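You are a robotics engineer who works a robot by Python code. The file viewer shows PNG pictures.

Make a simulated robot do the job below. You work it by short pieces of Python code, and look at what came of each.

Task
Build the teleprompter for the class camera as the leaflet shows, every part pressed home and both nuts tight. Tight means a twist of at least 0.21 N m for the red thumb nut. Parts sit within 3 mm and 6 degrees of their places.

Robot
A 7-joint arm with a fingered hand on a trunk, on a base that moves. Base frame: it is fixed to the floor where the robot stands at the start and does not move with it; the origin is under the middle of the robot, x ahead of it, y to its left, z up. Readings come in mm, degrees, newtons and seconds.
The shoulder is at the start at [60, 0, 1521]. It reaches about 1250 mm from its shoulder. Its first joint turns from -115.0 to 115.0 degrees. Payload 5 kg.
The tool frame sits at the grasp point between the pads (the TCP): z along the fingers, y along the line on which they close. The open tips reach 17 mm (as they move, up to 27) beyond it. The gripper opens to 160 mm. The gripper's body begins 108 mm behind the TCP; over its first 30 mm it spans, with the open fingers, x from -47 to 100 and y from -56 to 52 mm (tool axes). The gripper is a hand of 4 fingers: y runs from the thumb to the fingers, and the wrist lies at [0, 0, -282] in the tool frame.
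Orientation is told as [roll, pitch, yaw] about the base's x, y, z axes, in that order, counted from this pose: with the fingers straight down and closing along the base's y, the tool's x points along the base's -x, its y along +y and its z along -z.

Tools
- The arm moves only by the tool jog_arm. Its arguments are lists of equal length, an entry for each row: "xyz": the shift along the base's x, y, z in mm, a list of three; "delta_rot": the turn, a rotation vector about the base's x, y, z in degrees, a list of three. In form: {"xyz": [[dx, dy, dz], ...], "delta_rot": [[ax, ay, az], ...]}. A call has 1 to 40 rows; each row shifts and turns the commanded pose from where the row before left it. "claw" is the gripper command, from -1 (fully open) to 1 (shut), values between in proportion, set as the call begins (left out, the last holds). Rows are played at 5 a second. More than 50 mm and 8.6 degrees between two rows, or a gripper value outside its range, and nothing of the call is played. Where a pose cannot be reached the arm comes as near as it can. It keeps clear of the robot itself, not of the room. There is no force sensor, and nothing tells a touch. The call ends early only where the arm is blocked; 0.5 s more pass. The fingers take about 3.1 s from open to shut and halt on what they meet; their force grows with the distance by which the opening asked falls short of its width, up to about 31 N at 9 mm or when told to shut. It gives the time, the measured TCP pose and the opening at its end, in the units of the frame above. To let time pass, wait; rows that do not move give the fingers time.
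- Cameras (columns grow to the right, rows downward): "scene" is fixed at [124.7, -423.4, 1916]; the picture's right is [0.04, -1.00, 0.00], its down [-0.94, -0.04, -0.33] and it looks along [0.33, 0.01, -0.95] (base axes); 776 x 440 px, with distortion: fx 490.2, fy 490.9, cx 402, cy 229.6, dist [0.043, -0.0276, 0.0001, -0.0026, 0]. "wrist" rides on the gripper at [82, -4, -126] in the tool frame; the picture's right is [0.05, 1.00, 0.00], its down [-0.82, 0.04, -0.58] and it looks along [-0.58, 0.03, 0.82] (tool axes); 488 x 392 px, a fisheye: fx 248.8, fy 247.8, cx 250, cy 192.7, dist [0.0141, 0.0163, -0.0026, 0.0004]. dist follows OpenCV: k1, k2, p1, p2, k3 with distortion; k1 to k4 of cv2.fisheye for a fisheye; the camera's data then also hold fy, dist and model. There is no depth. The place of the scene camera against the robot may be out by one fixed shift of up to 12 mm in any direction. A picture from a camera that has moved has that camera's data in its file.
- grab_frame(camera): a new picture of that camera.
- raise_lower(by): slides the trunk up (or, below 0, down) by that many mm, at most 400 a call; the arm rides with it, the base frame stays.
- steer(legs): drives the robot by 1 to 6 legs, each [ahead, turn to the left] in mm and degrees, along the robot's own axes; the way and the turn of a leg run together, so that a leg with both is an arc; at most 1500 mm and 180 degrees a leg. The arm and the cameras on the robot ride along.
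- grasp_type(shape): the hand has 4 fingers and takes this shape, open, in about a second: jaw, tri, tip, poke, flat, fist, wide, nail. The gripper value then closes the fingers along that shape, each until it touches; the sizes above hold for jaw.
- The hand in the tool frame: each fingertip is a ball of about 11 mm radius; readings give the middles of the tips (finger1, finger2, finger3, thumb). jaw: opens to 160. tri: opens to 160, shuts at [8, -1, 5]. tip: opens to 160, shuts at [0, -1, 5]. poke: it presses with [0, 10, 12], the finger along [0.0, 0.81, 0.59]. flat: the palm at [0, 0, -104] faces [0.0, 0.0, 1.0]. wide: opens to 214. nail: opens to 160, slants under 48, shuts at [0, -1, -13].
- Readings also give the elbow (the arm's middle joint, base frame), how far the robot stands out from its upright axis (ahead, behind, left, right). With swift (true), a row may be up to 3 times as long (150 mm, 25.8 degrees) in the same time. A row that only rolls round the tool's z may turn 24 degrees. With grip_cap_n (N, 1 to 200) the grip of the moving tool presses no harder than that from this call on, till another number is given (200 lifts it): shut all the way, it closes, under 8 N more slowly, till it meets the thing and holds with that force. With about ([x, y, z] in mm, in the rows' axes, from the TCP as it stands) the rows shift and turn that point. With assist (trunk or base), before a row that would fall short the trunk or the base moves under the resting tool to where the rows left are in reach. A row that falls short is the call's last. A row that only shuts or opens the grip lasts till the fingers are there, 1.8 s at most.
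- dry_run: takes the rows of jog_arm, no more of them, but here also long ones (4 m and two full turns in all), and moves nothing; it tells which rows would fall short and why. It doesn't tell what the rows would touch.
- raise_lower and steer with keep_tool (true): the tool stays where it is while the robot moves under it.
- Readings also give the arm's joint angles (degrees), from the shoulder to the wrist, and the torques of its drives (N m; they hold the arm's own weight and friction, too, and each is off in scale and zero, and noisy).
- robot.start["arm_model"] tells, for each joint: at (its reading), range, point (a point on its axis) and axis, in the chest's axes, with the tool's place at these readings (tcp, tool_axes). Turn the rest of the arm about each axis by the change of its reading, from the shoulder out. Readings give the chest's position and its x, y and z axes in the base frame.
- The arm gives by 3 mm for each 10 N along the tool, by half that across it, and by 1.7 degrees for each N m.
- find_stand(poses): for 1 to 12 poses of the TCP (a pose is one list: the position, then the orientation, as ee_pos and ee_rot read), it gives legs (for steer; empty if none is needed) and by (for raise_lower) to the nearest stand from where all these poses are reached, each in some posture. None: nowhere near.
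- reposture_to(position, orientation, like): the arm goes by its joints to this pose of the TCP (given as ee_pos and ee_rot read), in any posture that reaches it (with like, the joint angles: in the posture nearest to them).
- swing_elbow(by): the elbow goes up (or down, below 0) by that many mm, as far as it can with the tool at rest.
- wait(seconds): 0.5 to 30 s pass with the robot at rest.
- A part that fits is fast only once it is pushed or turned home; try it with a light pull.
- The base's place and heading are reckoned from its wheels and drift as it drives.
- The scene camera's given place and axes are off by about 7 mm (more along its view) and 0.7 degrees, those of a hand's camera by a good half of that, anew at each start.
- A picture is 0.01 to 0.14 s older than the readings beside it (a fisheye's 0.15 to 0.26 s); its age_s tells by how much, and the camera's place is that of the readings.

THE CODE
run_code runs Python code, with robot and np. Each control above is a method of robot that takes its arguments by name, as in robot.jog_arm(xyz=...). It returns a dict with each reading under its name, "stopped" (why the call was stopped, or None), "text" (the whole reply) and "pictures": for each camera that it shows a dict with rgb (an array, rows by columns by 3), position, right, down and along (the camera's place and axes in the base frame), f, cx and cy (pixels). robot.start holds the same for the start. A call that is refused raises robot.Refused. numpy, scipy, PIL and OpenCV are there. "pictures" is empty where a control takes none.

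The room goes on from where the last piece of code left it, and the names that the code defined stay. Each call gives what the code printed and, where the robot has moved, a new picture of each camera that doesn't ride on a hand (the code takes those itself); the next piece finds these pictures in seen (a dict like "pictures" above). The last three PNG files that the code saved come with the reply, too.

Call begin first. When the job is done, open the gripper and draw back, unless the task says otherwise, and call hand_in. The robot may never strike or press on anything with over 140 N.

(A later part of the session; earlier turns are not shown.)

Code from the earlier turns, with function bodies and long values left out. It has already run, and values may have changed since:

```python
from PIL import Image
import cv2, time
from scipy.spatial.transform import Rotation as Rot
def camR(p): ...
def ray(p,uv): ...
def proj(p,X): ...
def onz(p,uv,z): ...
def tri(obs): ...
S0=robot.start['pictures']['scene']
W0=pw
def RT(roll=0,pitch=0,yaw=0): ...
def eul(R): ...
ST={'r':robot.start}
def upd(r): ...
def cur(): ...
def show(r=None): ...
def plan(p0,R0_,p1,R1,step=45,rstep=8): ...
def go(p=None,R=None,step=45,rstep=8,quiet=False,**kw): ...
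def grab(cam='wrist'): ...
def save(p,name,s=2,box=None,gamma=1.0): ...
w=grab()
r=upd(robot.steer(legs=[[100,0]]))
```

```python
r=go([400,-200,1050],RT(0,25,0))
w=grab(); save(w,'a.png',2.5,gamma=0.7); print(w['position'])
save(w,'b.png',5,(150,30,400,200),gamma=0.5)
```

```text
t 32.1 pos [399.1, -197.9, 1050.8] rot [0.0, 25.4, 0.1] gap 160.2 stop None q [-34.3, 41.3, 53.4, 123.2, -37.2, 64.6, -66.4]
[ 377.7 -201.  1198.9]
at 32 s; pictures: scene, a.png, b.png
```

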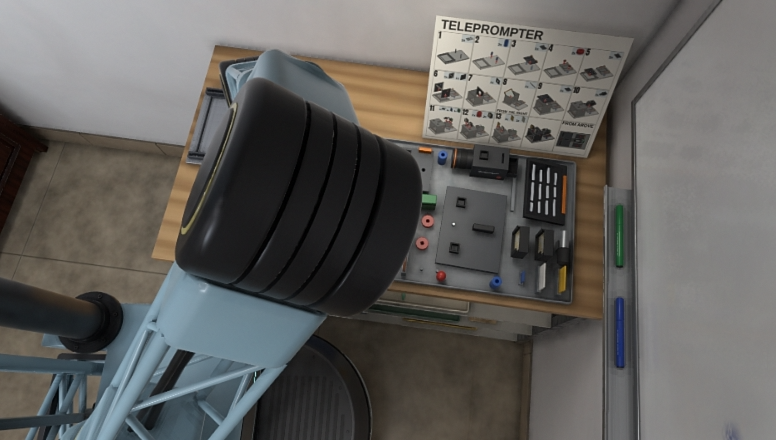

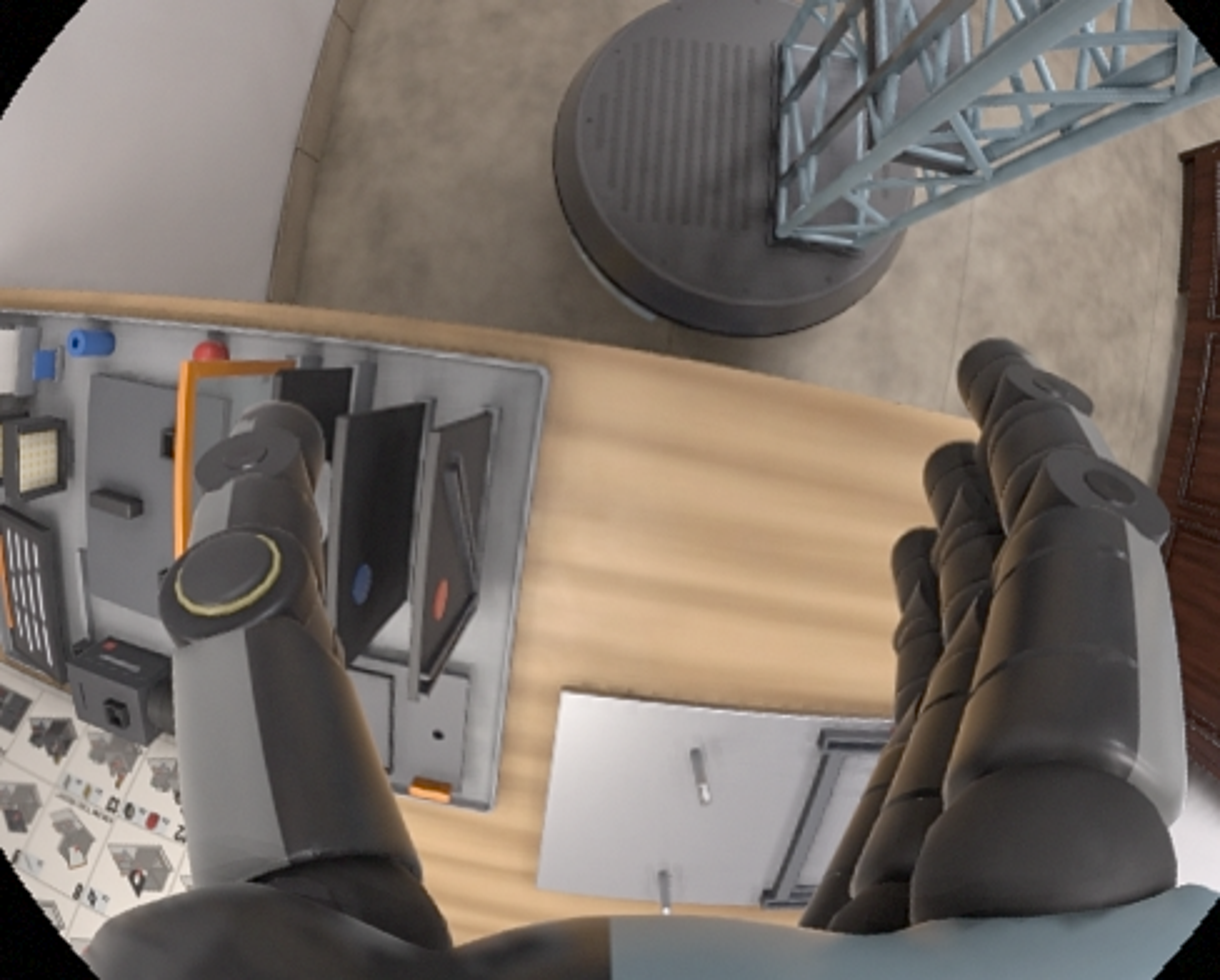

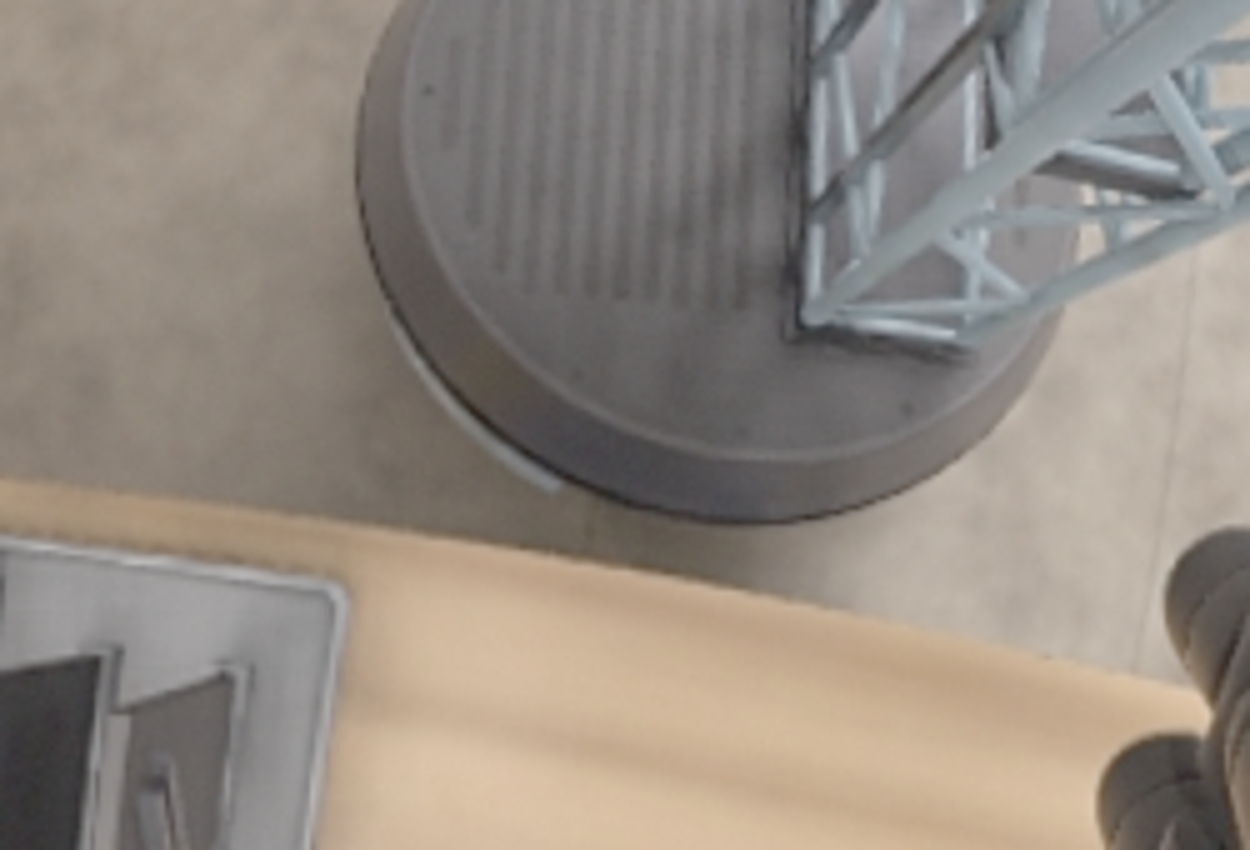

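```python
np.set_printoptions(precision=4)
print(ST['r']['chest axes'],ST['r']['chest position'],ST['r']['robot x, y, heading'])
r=upd(robot.steer(legs=[[-40,0]])); print(r['text'])
np.set_printoptions(precision=1)
```

```text
[[-0.007, -1.0, 0.0012], [1.0, -0.007, -0.0008], [0.0008, 0.0012, 1.0]] [0.8, -16.6, 1272.1] [-2.1, -19.7, -90.7]
time: 33.0
ee_pos: [398.0, -161.4, 1051.4]
ee_rot: [0.2, 25.2, 0.1]
finger_gap: 160.2
shape: jaw
fingertips: [[30.4, 89.5, 5.9], [0.2, 90.5, 5.1], [-29.7, 90.5, 6.1], [0.1, -91.9, 3.9]]
joint angles: [-34.2, 41.2, 53.5, 123.3, -37.2, 64.5, -66.4]
joint torques: [-0.96, -30.1, 8.71, -7.16, 0.51, 0.54, 0.08]
elbow: [221.5, -310.2, 1630.6]
trunk travel left (down, up): [-626.0, 364.0]
robot x, y, heading: [-2.2, 21.7, -90.5]
stands out: [421.0, 310.0, 586.0, 350.0]
chest position: [0.4, 18.9, 1271.0]
chest axes: [[-0.0074, -1.0, -0.0013], [1.0, -0.0074, -0.0003], [0.0003, -0.0013, 1.0]]
at 33 s; pictures: scene
```

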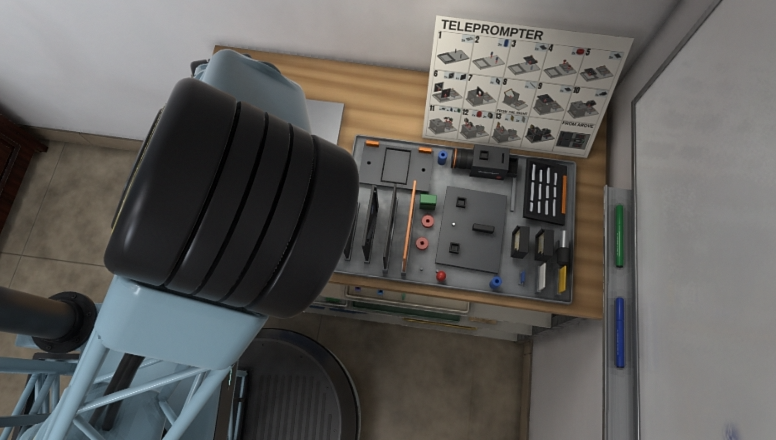

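```python
def Raxes(z,x):
    z=np.array(z,float); z/=np.linalg.norm(z); x=np.array(x,float); x-=z*(x@z); x/=np.linalg.norm(x)
    return np.stack([x,np.cross(z,x),z],1)
def dry(poses):
    p0,Rc=cur(); xs=[];ds=[]
    for p,R in poses:
        xs.append(list(map(float,np.array(p)-p0))); ds.append(list(map(float,Rot.from_matrix(R@Rc.T).as_rotvec(degrees=True))))
        p0=np.array(p,float);Rc=R
    t=robot.dry_run(xyz=xs,delta_rot=ds)['text']; print(t.split('fingertips at')[0]); return t
R1=Raxes([0,-1,0],[-1,0,0]); R2=Raxes([0,-1,0.3],[0.6,0,-0.7])
dry([([520,-200,1200],RT(0,0,0)),([560,-420,1400],R1),([560,-420,1450],R2)])
```

```text
every row is in reach
at 33 s; pictures: scene
```

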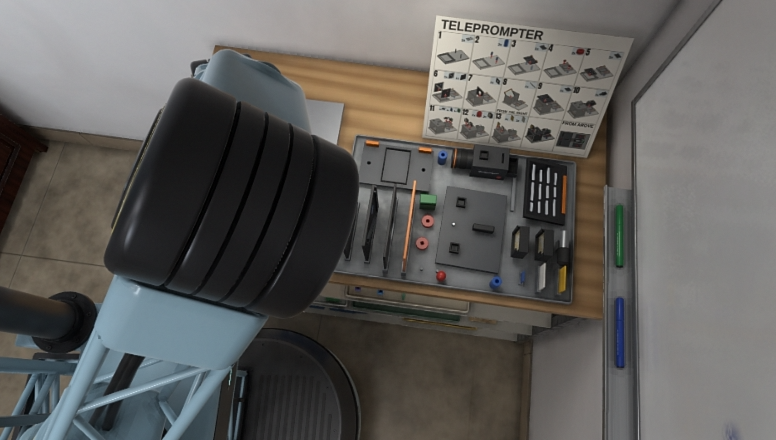

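```python
r=go([520,-200,1200],RT(0,0,0))
if not r['stopped']: r=go([560,-420,1400],R1)
if not r['stopped']: r=go([560,-420,1450],R2)
w=grab(); save(w,'a.png',2.5,gamma=0.7); print(w['position'],r['elbow'],proj(w,[125,-423,1916])*2.5)
```

```text
t 34.5 pos [522.5, -198.2, 1201.2] rot [-0.1, -0.1, 0.3] gap 160.2 stop None q [-19.7, 28.0, 67.2, 115.8, -31.4, 56.6, -78.0]
t 38.0 pos [558.8, -421.3, 1400.3] rot [-89.7, -0.2, 0.0] gap 160.2 stop None q [-50.1, 26.4, 36.7, 116.1, -105.1, 96.7, -43.6]
t 42.0 pos [559.2, -419.0, 1449.2] rot [113.8, -45.3, 162.4] gap 160.2 stop None q [-58.9, 27.3, 24.8, 116.6, -114.7, 105.6, 90.9]
[ 609.9 -315.6 1350.8] [235.6, -160.0, 1697.4] [577.9 851.9]
at 42 s; pictures: scene, a.png
```

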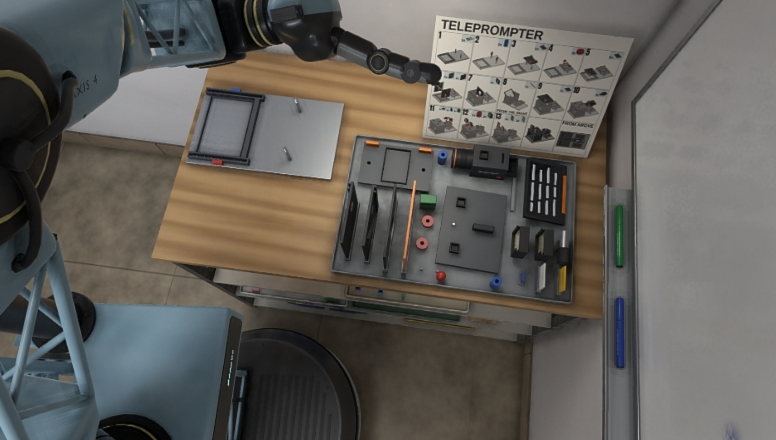

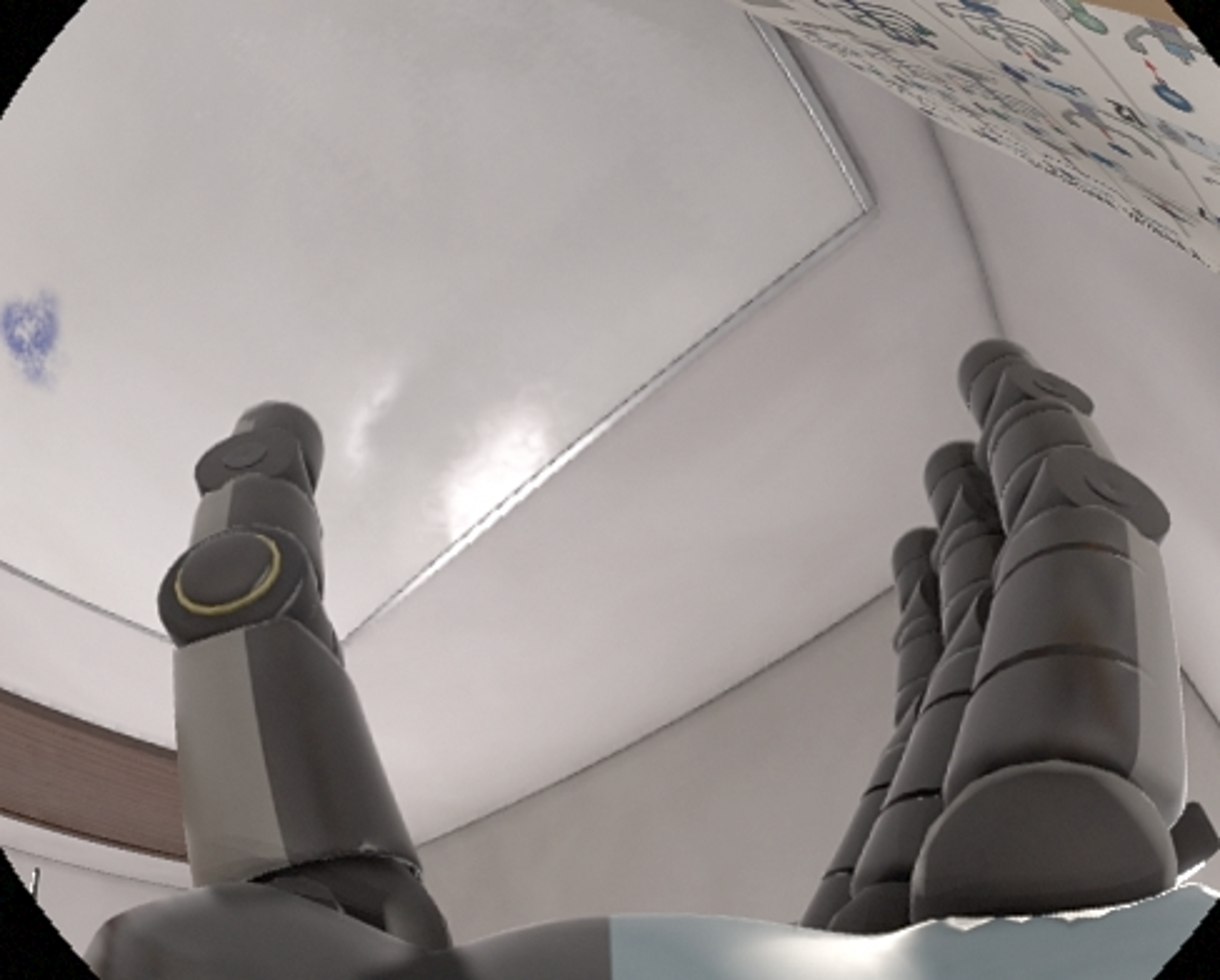

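```python
r=go([560,-420,1400],R1)
if not r['stopped']: r=go([500,-250,1150],RT(0,0,0))
r=upd(robot.wait(seconds=0.5))
for i in range(6):
    r=upd(robot.steer(legs=[[20,0]])); print(r['time'],r['robot x, y, heading'],r['chest position'],r['stopped'])
    if r['stopped']: break
```

```text
t 46.6 pos [559.0, -421.9, 1398.9] rot [-90.0, 0.4, 0.2] gap 160.2 stop None q [-64.8, 23.5, 18.6, 116.2, -101.2, 89.6, -42.2]
t 50.1 pos [499.9, -248.9, 1147.7] rot [0.0, 0.3, 0.0] gap 160.2 stop None q [-34.7, 21.9, 39.1, 118.6, -19.3, 45.9, -94.9]
51.4 [0.4, -0.8, -90.3] [-0.3, 1.1, 1272.4] None
53.6 [3.2, -7.7, -90.7] [0.6, -3.3, 1272.1] stopped in leg 1: the robot was blocked; the commanded pose is now the measured one
at 54 s; pictures: scene
```

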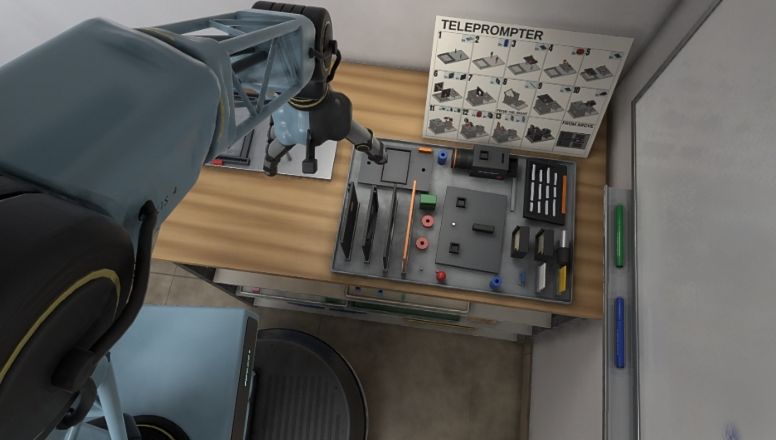

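```python
r=upd(robot.steer(legs=[[-25,0]])); print(r['time'],r['robot x, y, heading'],r['chest position'],r['stopped'])
r=upd(robot.steer(legs=[[0,-25]])); print(r['time'],r['robot x, y, heading'],r['chest position'],r['stopped'],r['ee_pos'])
for i in range(4):
    if r['stopped']: break
    r=upd(robot.steer(legs=[[20,0]])); print(r['time'],r['robot x, y, heading'],r['chest position'],r['stopped'],r['ee_pos'])
```

```text
54.9 [0.8, 16.8, -90.8] [1.0, 18.6, 1272.8] None
56.7 [-4.8, 20.8, -115.4] [1.2, 18.9, 1272.8] None [336.1, -436.8, 1147.2]
59.0 [-2.7, 12.9, -115.6] [-1.6, 14.4, 1273.1] stopped in leg 1: the robot was blocked; the commanded pose is now the measured one [332.6, -444.1, 1147.4]
at 59 s; pictures: scene
```

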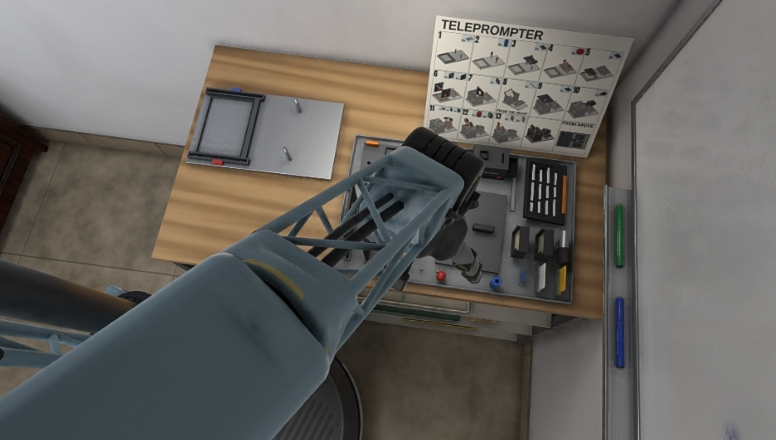

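```python
def base(r): print(r['time'],r['robot x, y, heading'],r['chest position'],r['stopped'],r['ee_pos'],r['ee_rot'],r['joint angles'])
r=upd(robot.steer(legs=[[0,60]])); base(r)
if not r['stopped']:
    r=go([450,-250,1150],RT(0,0,0))
    r=upd(robot.steer(legs=[[0,56]])); base(r)
```

```text
62.2 [-1.2, 9.9, -55.2] [-1.7, 14.4, 1273.1] None [560.9, 80.0, 1145.3] [0.2, 0.4, 35.1] [-34.5, 22.1, 39.1, 118.7, -19.3, 45.8, -95.0]
t 65.0 pos [445.7, -247.2, 1151.9] rot [-0.2, -0.3, 0.0] gap 160.2 stop None q [-3.0, 11.5, 27.4, 129.3, -8.1, 40.4, -109.3]
68.1 [-1.8, 10.3, 0.4] [-1.9, 14.6, 1273.1] None [467.3, 236.0, 1150.9] [-0.2, -0.4, 55.6] [-2.9, 11.5, 27.3, 129.2, -8.1, 40.4, -109.3]
at 68 s; pictures: scene
```

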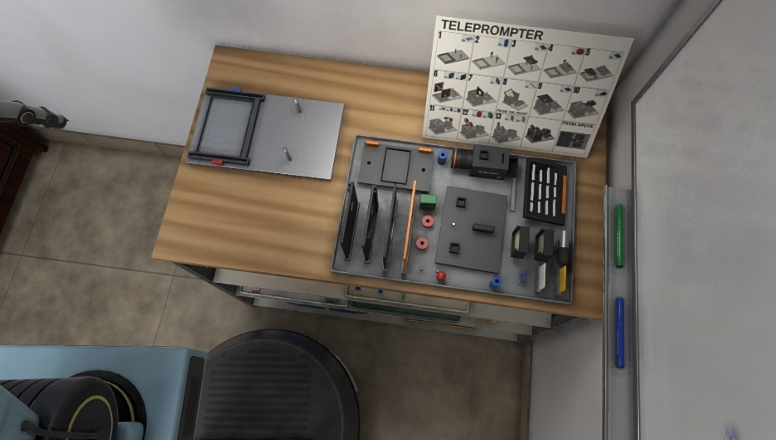

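```python
r=go([500,-100,1150],RT(0,0,0))
r=go([330,-380,1150],RT(0,0,-50))
r=upd(robot.steer(legs=[[0,84]])); base(r)
for d in (-30,-50):
    if r['stopped']: break
    r=upd(robot.steer(legs=[[d,0]])); base(r)
```

```text
t 70.8 pos [502.2, -100.4, 1147.9] rot [-0.2, -0.1, 0.0] gap 160.2 stop None q [20.5, 10.1, 6.1, 130.2, -1.8, 39.6, -102.8]
t 72.9 pos [326.9, -380.0, 1151.7] rot [0.6, 0.2, -50.1] gap 160.2 stop None q [43.6, 12.0, -14.0, 127.1, 5.2, 41.8, -100.9]
77.0 [-0.0, 11.8, 84.0] [-1.6, 14.5, 1273.1] None [425.8, 300.5, 1153.3] [0.2, 0.3, 34.1] [43.4, 11.9, -14.1, 127.1, 4.8, 41.6, -100.6]
78.1 [-7.8, -18.0, 84.0] [-4.9, -17.4, 1272.0] None [421.4, 268.8, 1152.5] [0.4, 0.1, 34.1] [43.4, 11.9, -14.1, 127.1, 4.8, 41.6, -100.6]
79.1 [-12.0, -68.0, 84.3] [-10.9, -64.2, 1272.1] None [417.3, 223.5, 1152.3] [0.4, 0.3, 34.0] [43.4, 11.9, -14.0, 127.1, 4.9, 41.6, -100.7]
at 79 s; pictures: scene
```

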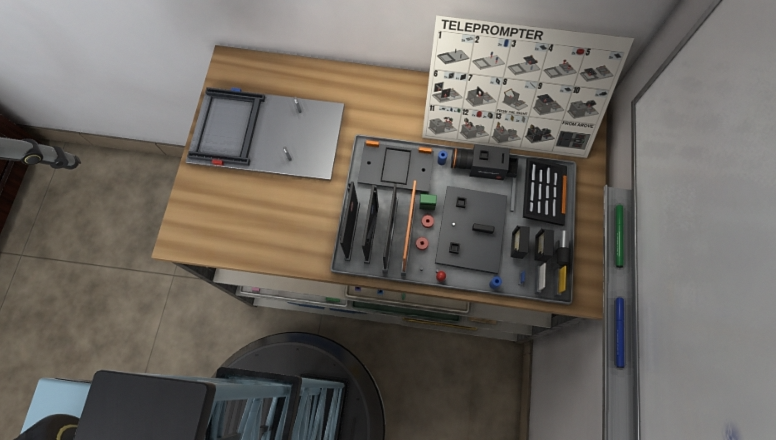

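```python
r=upd(robot.steer(legs=[[-185,0]])); base(r)
if not r['stopped']:
    r=go([450,0,1150],RT(0,0,0))
    r=upd(robot.steer(legs=[[0,-45]])); base(r)
```

```text
82.0 [-12.6, -83.2, 84.5] [-12.5, -83.6, 1271.1] stopped in leg 1: the robot was blocked (the scanner: something stands in the base's way); the commanded pose is now the measured one [414.4, 204.3, 1152.7] [0.4, 0.1, 34.2] [43.4, 11.9, -14.1, 127.1, 4.8, 41.6, -100.6]
at 82 s; pictures: scene
```

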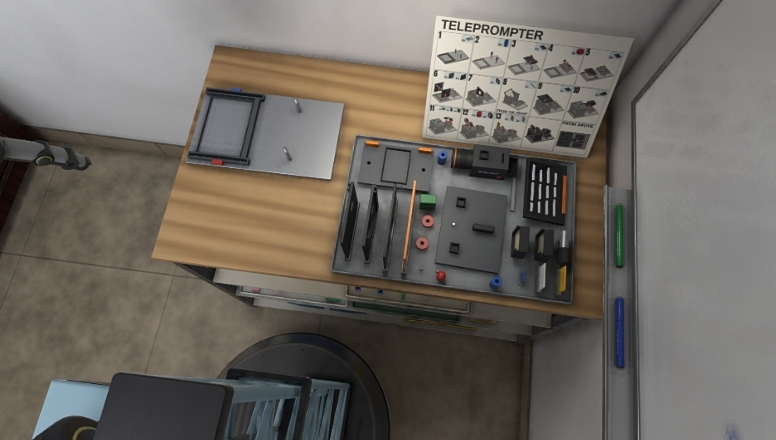

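```python
Rv=RT(0,50,0)
dry([([480,-50,1150],RT(0,0,0)),([330,-230,1100],Rv)])
r=go([480,-50,1150],RT(0,0,0))
r=go([330,-230,1100],Rv)
w=grab(); save(w,'a.png',2.5,gamma=0.7); print(w['position'])
save(seen['scene'],'b.png',3,(200,250,620,440),gamma=0.5)
```

```text
every row is in reach

t 83.6 pos [483.6, -51.8, 1148.8] rot [0.0, 0.2, -0.2] gap 160.2 stop None q [62.7, 14.5, -28.0, 125.7, 10.1, 42.0, -103.1]
t 85.4 pos [326.3, -229.6, 1101.1] rot [0.1, 49.8, 0.3] gap 160.2 stop None q [79.1, 39.0, -32.4, 115.5, -2.5, 75.7, -118.0]
[ 370.5 -234.1 1243.1]
at 85 s; pictures: scene, a.png, b.png
```

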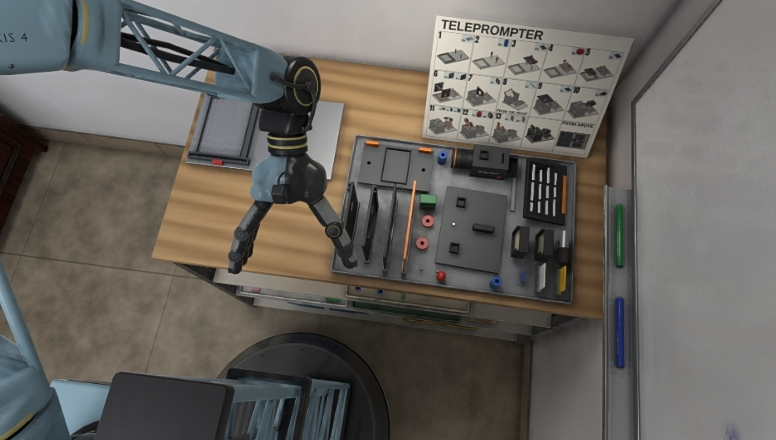

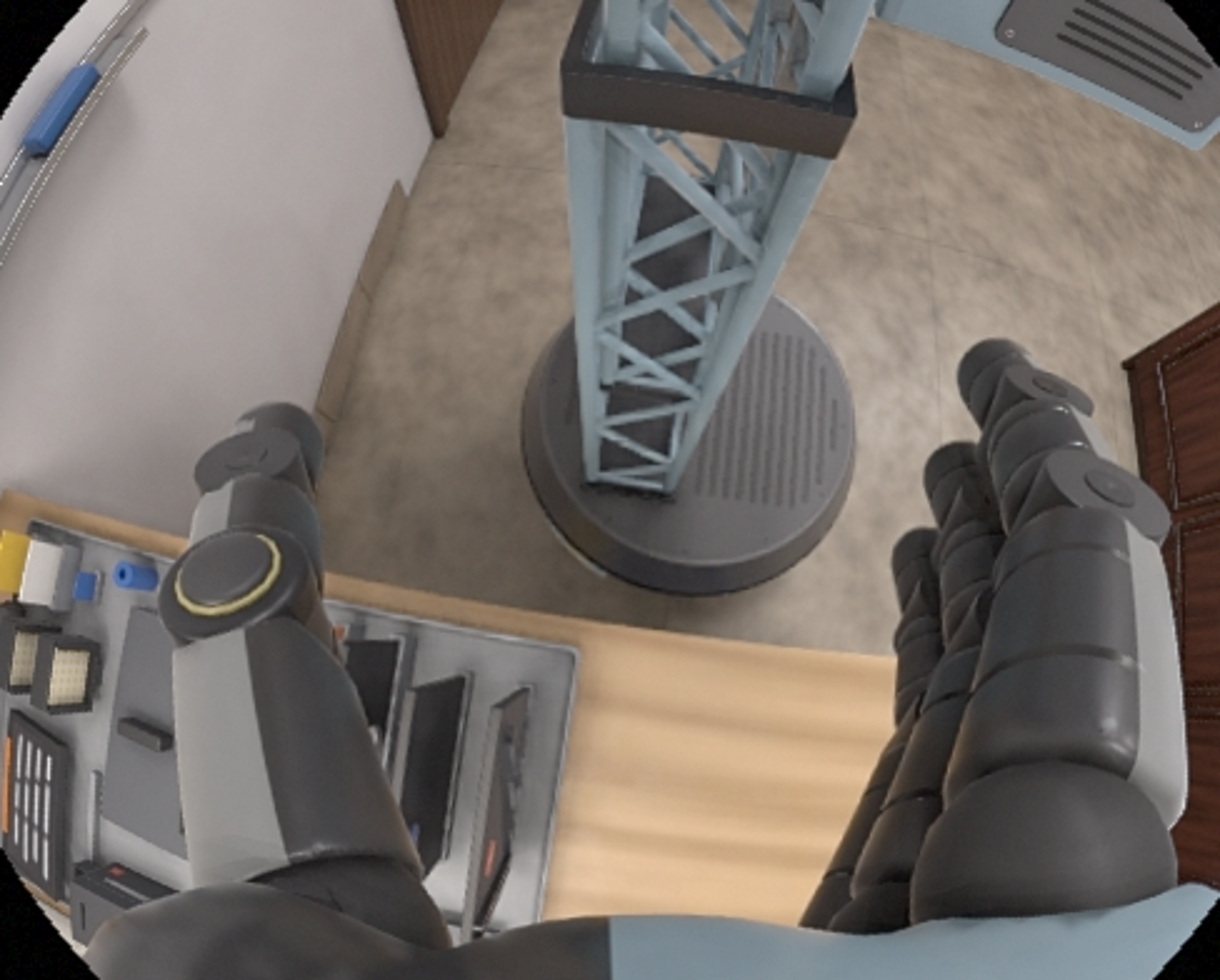

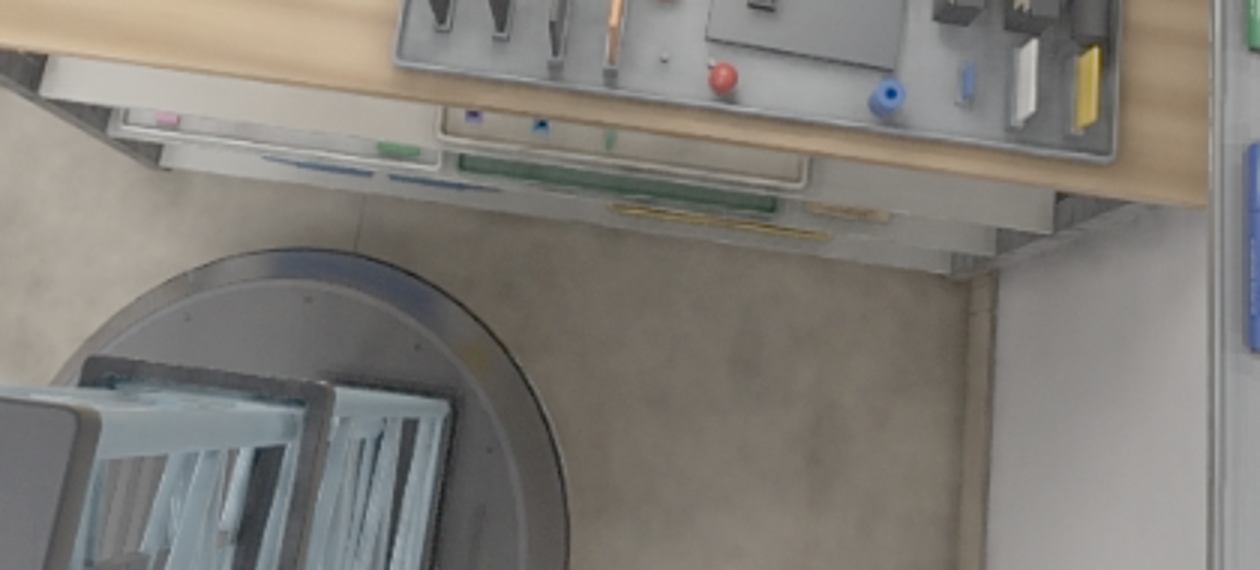

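```python
r=go([500,-80,1150],RT(0,0,0))
r=upd(robot.steer(legs=[[0,-119]],keep_tool=True)); base(r)
r=upd(robot.wait(seconds=1)); base(r)
```

```text
t 87.4 pos [501.6, -79.8, 1152.1] rot [0.0, 0.2, 0.1] gap 160.2 stop None q [66.2, 16.5, -27.8, 122.8, 11.1, 43.4, -107.0]
104.7 [-9.9, -81.7, -34.8] [-12.4, -83.5, 1271.6] None [501.2, -81.5, 1150.9] [0.3, 0.1, -0.4] [-12.5, 12.0, 29.1, 128.9, -8.4, 41.0, -77.2]
105.7 [-9.9, -81.7, -34.8] [-12.4, -83.6, 1271.6] None [501.2, -81.5, 1150.9] [0.3, 0.1, -0.4] [-12.5, 12.0, 29.1, 128.9, -8.4, 41.0, -77.2]
at 106 s; pictures: scene
```

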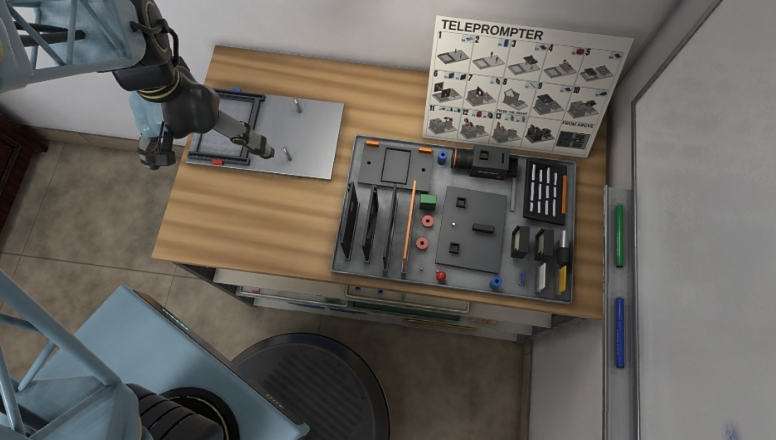

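```python
r=go([620,-600,1060],RT(0,-10,-6))
w=grab(); WL=w; save(w,'a.png',2.5); print(r['elbow'],r['chest position'])
```

```text
t 108.6 pos [619.0, -601.2, 1057.3] rot [0.5, -9.8, -6.1] gap 160.2 stop None q [20.8, 42.2, 19.9, 93.1, -11.3, 39.2, -117.3]
[255.4, -411.1, 1617.6] [-12.6, -84.2, 1271.9]
at 109 s; pictures: scene, a.png
```

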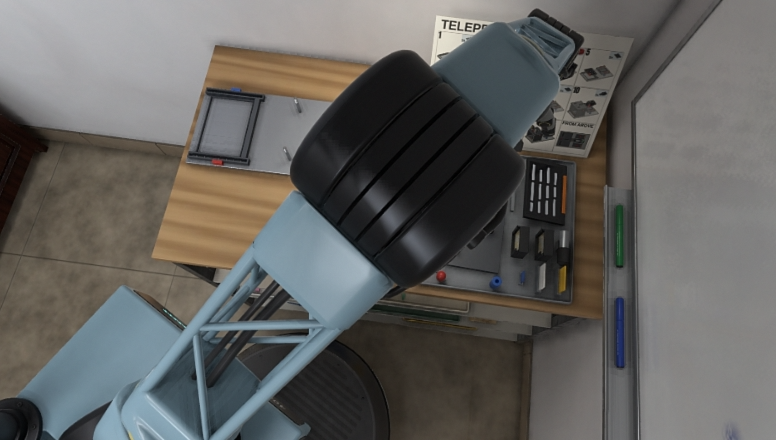

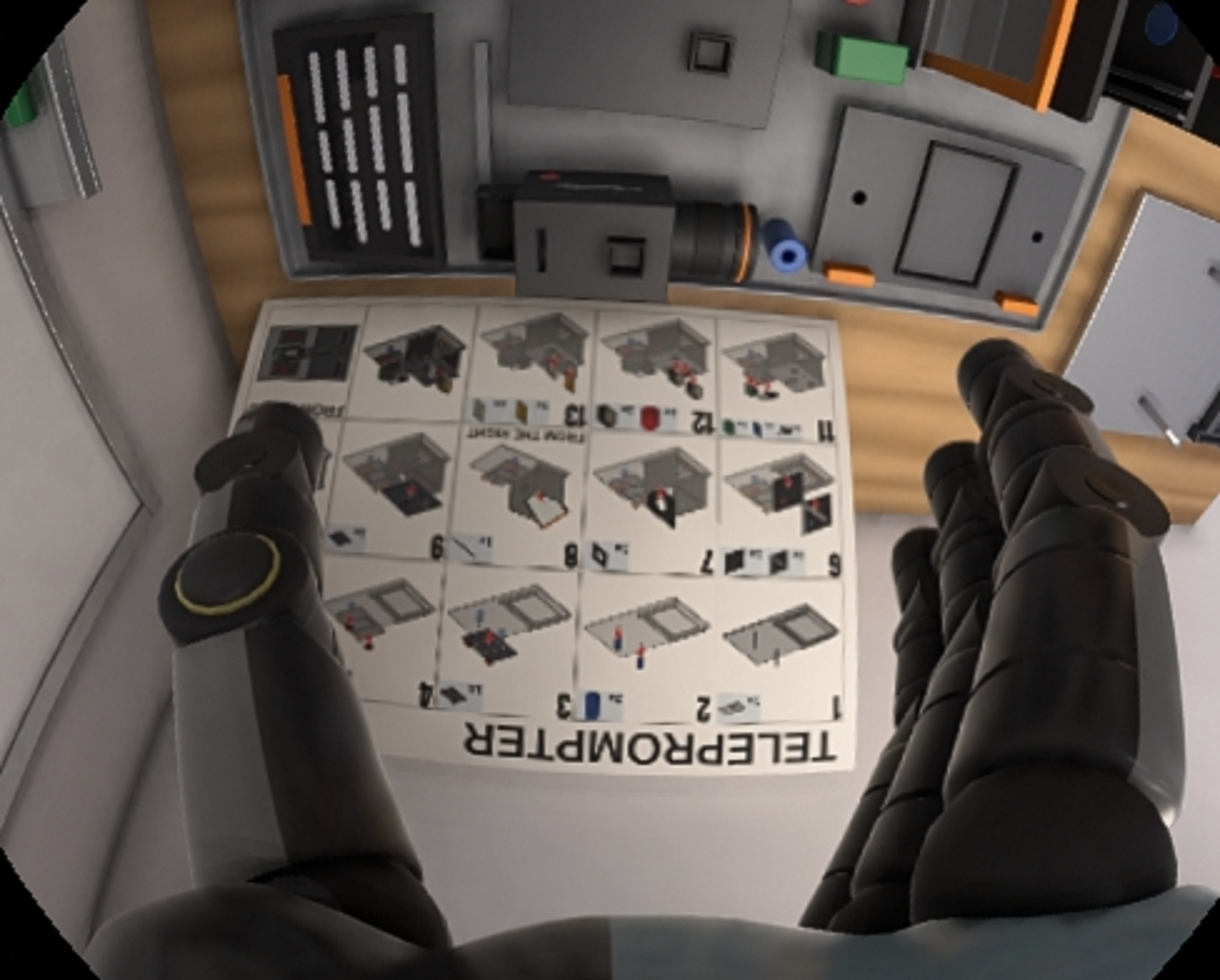

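```python
def U(x,y,s=2.5,o=(0,0)): return (o[0]+x/s-0.5,o[1]+y/s-0.5)
TL=tri([(S0,U(158,92,6,(410,0))),(WL,U(855,770))]);BL=tri([(S0,U(76,825,6,(410,0))),(WL,U(836,322))]);BR=tri([(S0,U(1060,945,6,(410,0))),(WL,U(263,300))])
print(TL,BL,BR,sep='\n')
print(tri([(S0,U(614,172,5,(320,120))),(WL,U(788,255))]))
print(tri([(S0,U(820,175,5,(320,120))),(WL,U(626,258))]))
print(tri([(S0,U(244,213,5,(320,120))),(WL,U(1037,237))]))
```

```text
(array([ 924.7, -465. , 1042.9]), [array([-1.6,  1.1]), array([-2.1,  1.4])])
(array([ 758.5, -451.3,  782. ]), [array([-0.4,  5.1]), array([-0.3,  6.9])])
(array([ 685.1, -848. ,  833.7]), [array([-1.9,  6.4]), array([-0.7,  9.3])])
(array([ 681.8, -503.7,  835.6]), [array([0.9, 5.9]), array([2. , 9.4])])
(array([ 643.5, -594.3,  915.8]), [array([2.3, 5.5]), array([ 5.6, 10.5])])
(array([ 665.8, -321.2,  813.2]), [array([0.7, 5.1]), array([0.8, 7.3])])
at 109 s; pictures: none, as the robot has not moved
```

```python
DB=[]
def snap(tag='',settle=0.5):
    if settle: upd(robot.wait(seconds=settle))
    w=grab(); w=dict(w); r=ST['r']
    w['ee_pos']=np.array(r['ee_pos'],float); w['ee_R']=RT(*r['ee_rot']); w['tag']=tag; w['q']=np.array(r['joint angles']); w['id']=len(DB); w['tips']=np.array(r['fingertips']); w['chest']=np.array(r['chest position'])
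    DB.append(w); return w
snap('L0')
for p,e in [([620,-480,1060],(0,-10,-6)),([560,-700,1080],(0,-20,-6)),([560,-560,1020],(0,-25,-20))]:
    r=go(p,RT(*e)); 
    if r['stopped']: break
    snap('L')
for d in DB: print(d['id'],d['position'],np.round(d['ee_R'].T@(d['position']-d['ee_pos']),2),np.round((d['ee_R'].T@camR(d)).ravel(),4).tolist())
sift=cv2.SIFT_create(contrastThreshold=0.02)
def feats(w):
    if 'kp' not in w:
        g=cv2.cvtColor(w['rgb'],cv2.COLOR_RGB2GRAY); g=cv2.resize(g,None,fx=2,fy=2,interpolation=cv2.INTER_CUBIC)
        k,d=sift.detectAndCompute(g,None); w['kp']=np.array([x.pt for x in k])/2-0.25-0.125; w['de']=d
    return w['kp'],w['de']
def match(a,b,ratio=0.7):
    ka,da=feats(a);kb,db=feats(b)
    m=cv2.BFMatcher().knnMatch(da,db,k=2)
    return [(x.queryIdx,x.trainIdx) for x,y in m if x.distance<ratio*y.distance]
P=[]
for i,j in[(0,1),(0,2),(1,3),(2,3)]:
    a,b=DB[i],DB[j]; n=0
    for x,y in match(a,b):
        if np.linalg.norm(a['kp'][x]-b['kp'][y])<3: continue
        X,e=tri([(a,a['kp'][x]),(b,b['kp'][y])])
        if np.abs(e).max()<2 and X[0]>770 and X[2]>780 and X[0]<1000: P.append(X);n+=1
    print(i,j,n)
P=np.array(P)
for it in range(5):
    c=P.mean(0); n=np.linalg.svd(P-c)[2][2]; d=(P-c)@n; P=P[np.abs(d)<max(2*d.std(),2)]
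n*=np.sign(n[2]); print(c,n*100,d.std(),len(P))
LC,LN=c,n
def onplane(p,uv,c,n):
    d=ray(p,uv); t=((c-p['position'])@n)/(d@n)
    return p['position']+(d*t if d.ndim==1 else d*t[:,None])
for uv in [U(855,770),U(836,322),U(263,300)]: print(onplane(WL,uv,LC,LN))
```

```text
t 110.7 pos [620.4, -478.8, 1060.7] rot [0.0, -9.9, -5.9] gap 160.2 stop None q [13.6, 35.2, 19.2, 106.1, -12.1, 31.9, -107.7]
t 112.9 pos [559.2, -702.2, 1081.1] rot [0.4, -20.0, -6.4] gap 160.2 stop None q [38.3, 43.0, 28.6, 93.6, -7.5, 33.7, -131.8]
t 114.6 pos [559.1, -559.0, 1018.9] rot [-0.1, -25.1, -20.2] gap 160.2 stop None q [25.0, 35.8, 19.2, 117.5, -4.2, 5.3, -112.2]
0 [ 517.5 -593.4 1166.4] [  83.2   -2.6 -123.5] [0.0524, -0.8154, -0.5766, 0.9987, 0.0428, 0.0301, 0.0002, -0.5773, 0.8165]
1 [ 517.4 -472.5 1168.3] [  83.    -4.1 -123.7] [0.0518, -0.8161, -0.5756, 0.9987, 0.0427, 0.0295, 0.0006, -0.5764, 0.8172]
2 [ 438.7 -690.8 1169.4] [  83.3   -1.9 -124.3] [0.0527, -0.8168, -0.5744, 0.9986, 0.0428, 0.0307, -0.0005, -0.5753, 0.818]
3 [ 437.3 -518.  1097.8] [  82.8   -3.1 -125.8] [0.0515, -0.8154, -0.5766, 0.9987, 0.0429, 0.0285, 0.0016, -0.5773, 0.8166]
0 1 192
0 2 187
1 3 177
2 3 219
[ 816.6 -602.8  967.9] [-86.5   9.4  49.2] 1.897661715826183 706
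[ 879.8 -475.6 1054.7]
[ 734.9 -458.4  796.8]
[ 687.2 -870.3  791.7]
at 115 s; pictures: scene
```

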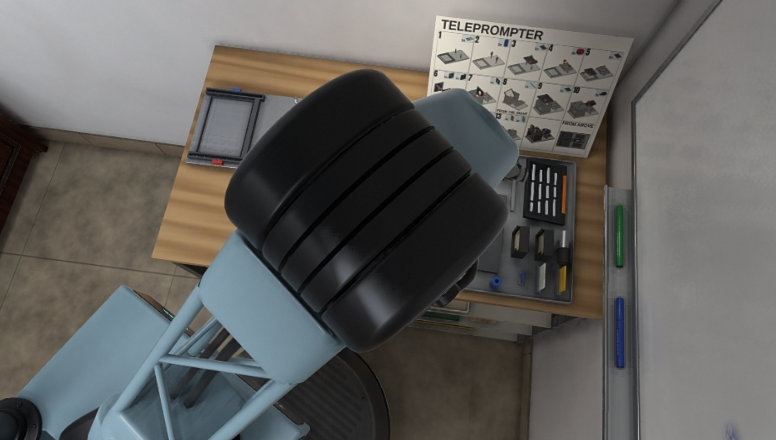

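```python
LO=onplane(WL,U(855,770),LC,LN); La=np.cross([0,0,1],LN); La/=np.linalg.norm(La); Lb=np.cross(La,LN)
print(La*100,Lb*100)
def LP(a,b): return LO+a*La+b*Lb
CAMT=np.array([82,-4,-126.])
def rect(w,a0,a1,b0,b1,s=6):
    A,B=np.meshgrid(np.arange(a0,a1,1/s),np.arange(b0,b1,1/s))
    X=LO+A[...,None]*La+B[...,None]*Lb
    uv=proj(w,X.reshape(-1,3)).reshape(A.shape+(2,)).astype(np.float32)
    return cv2.remap(w['rgb'],uv[...,0],uv[...,1],cv2.INTER_LANCZOS4)
Rl=Raxes(-LN,Lb)
def lpose(a,b,d=170): return LP(a,b)+LN*d-Rl@CAMT
ps=[lpose(a,b) for a,b in[(90,115),(250,115),(250,195),(90,195)]]
print(np.array(ps),eul(Rl))
dry([(ps[0]+LN*100,Rl)]+[(p,Rl) for p in ps])
```

```text
[-10.8 -99.4   0. ] [-49.    5.3 -87. ]
[[ 816.3 -555.2 1047.6]
 [ 799.  -714.3 1047.6]
 [ 759.8 -710.1  978. ]
 [ 777.1 -551.   978. ]] [  0.  -60.5  -6.2]
every row is in reach
at 115 s; pictures: scene
```

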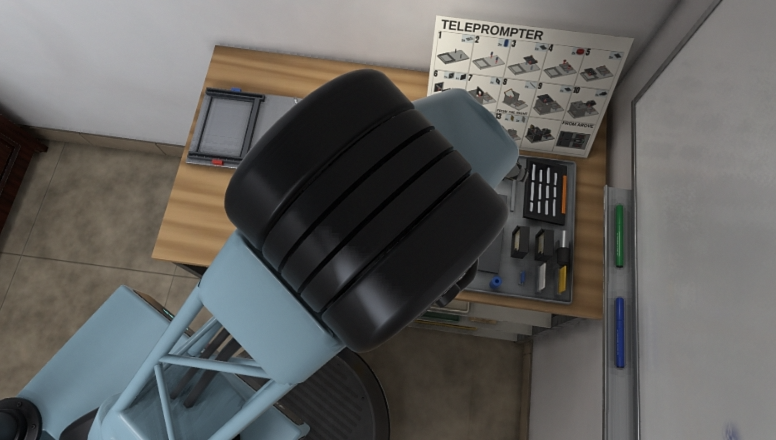

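```python
r=go(ps[0]+LN*100,Rl)
LV=[]
for p in ps:
    if r['stopped']: break
    r=go(p,Rl,step=30); LV.append(snap('Lc'))
Image.fromarray(rect(LV[0],0,180,25,130,8)).save('a.png')
Image.fromarray(rect(LV[1],160,340,25,130,8)).save('b.png')
Image.fromarray(rect(LV[3],0,180,110,215,8)).save('c.png')
```

```text
t 116.6 pos [729.2, -544.8, 1095.7] rot [-0.8, -60.3, -5.5] gap 160.2 stop None q [44.9, 53.8, 50.2, 112.9, -20.4, -18.7, -122.6]
t 118.0 pos [818.5, -555.3, 1049.5] rot [0.5, -61.0, -6.3] gap 160.2 stop None q [35.2, 61.4, 46.3, 100.3, -20.1, -17.1, -122.5]
t 120.2 pos [797.4, -713.6, 1046.2] rot [0.3, -60.5, -6.2] gap 160.2 stop None q [46.5, 74.7, 59.3, 83.2, -34.2, 2.7, -125.4]
t 121.7 pos [763.0, -709.5, 980.8] rot [0.0, -60.6, -6.1] gap 160.2 stop None q [49.5, 79.6, 58.2, 86.3, -37.8, -1.3, -127.3]
t 123.8 pos [774.8, -550.9, 976.9] rot [-0.1, -60.2, -6.7] gap 160.2 stop None q [38.3, 67.2, 45.5, 104.2, -20.7, -22.8, -128.2]
at 124 s; pictures: scene, a.png, b.png, c.png
```

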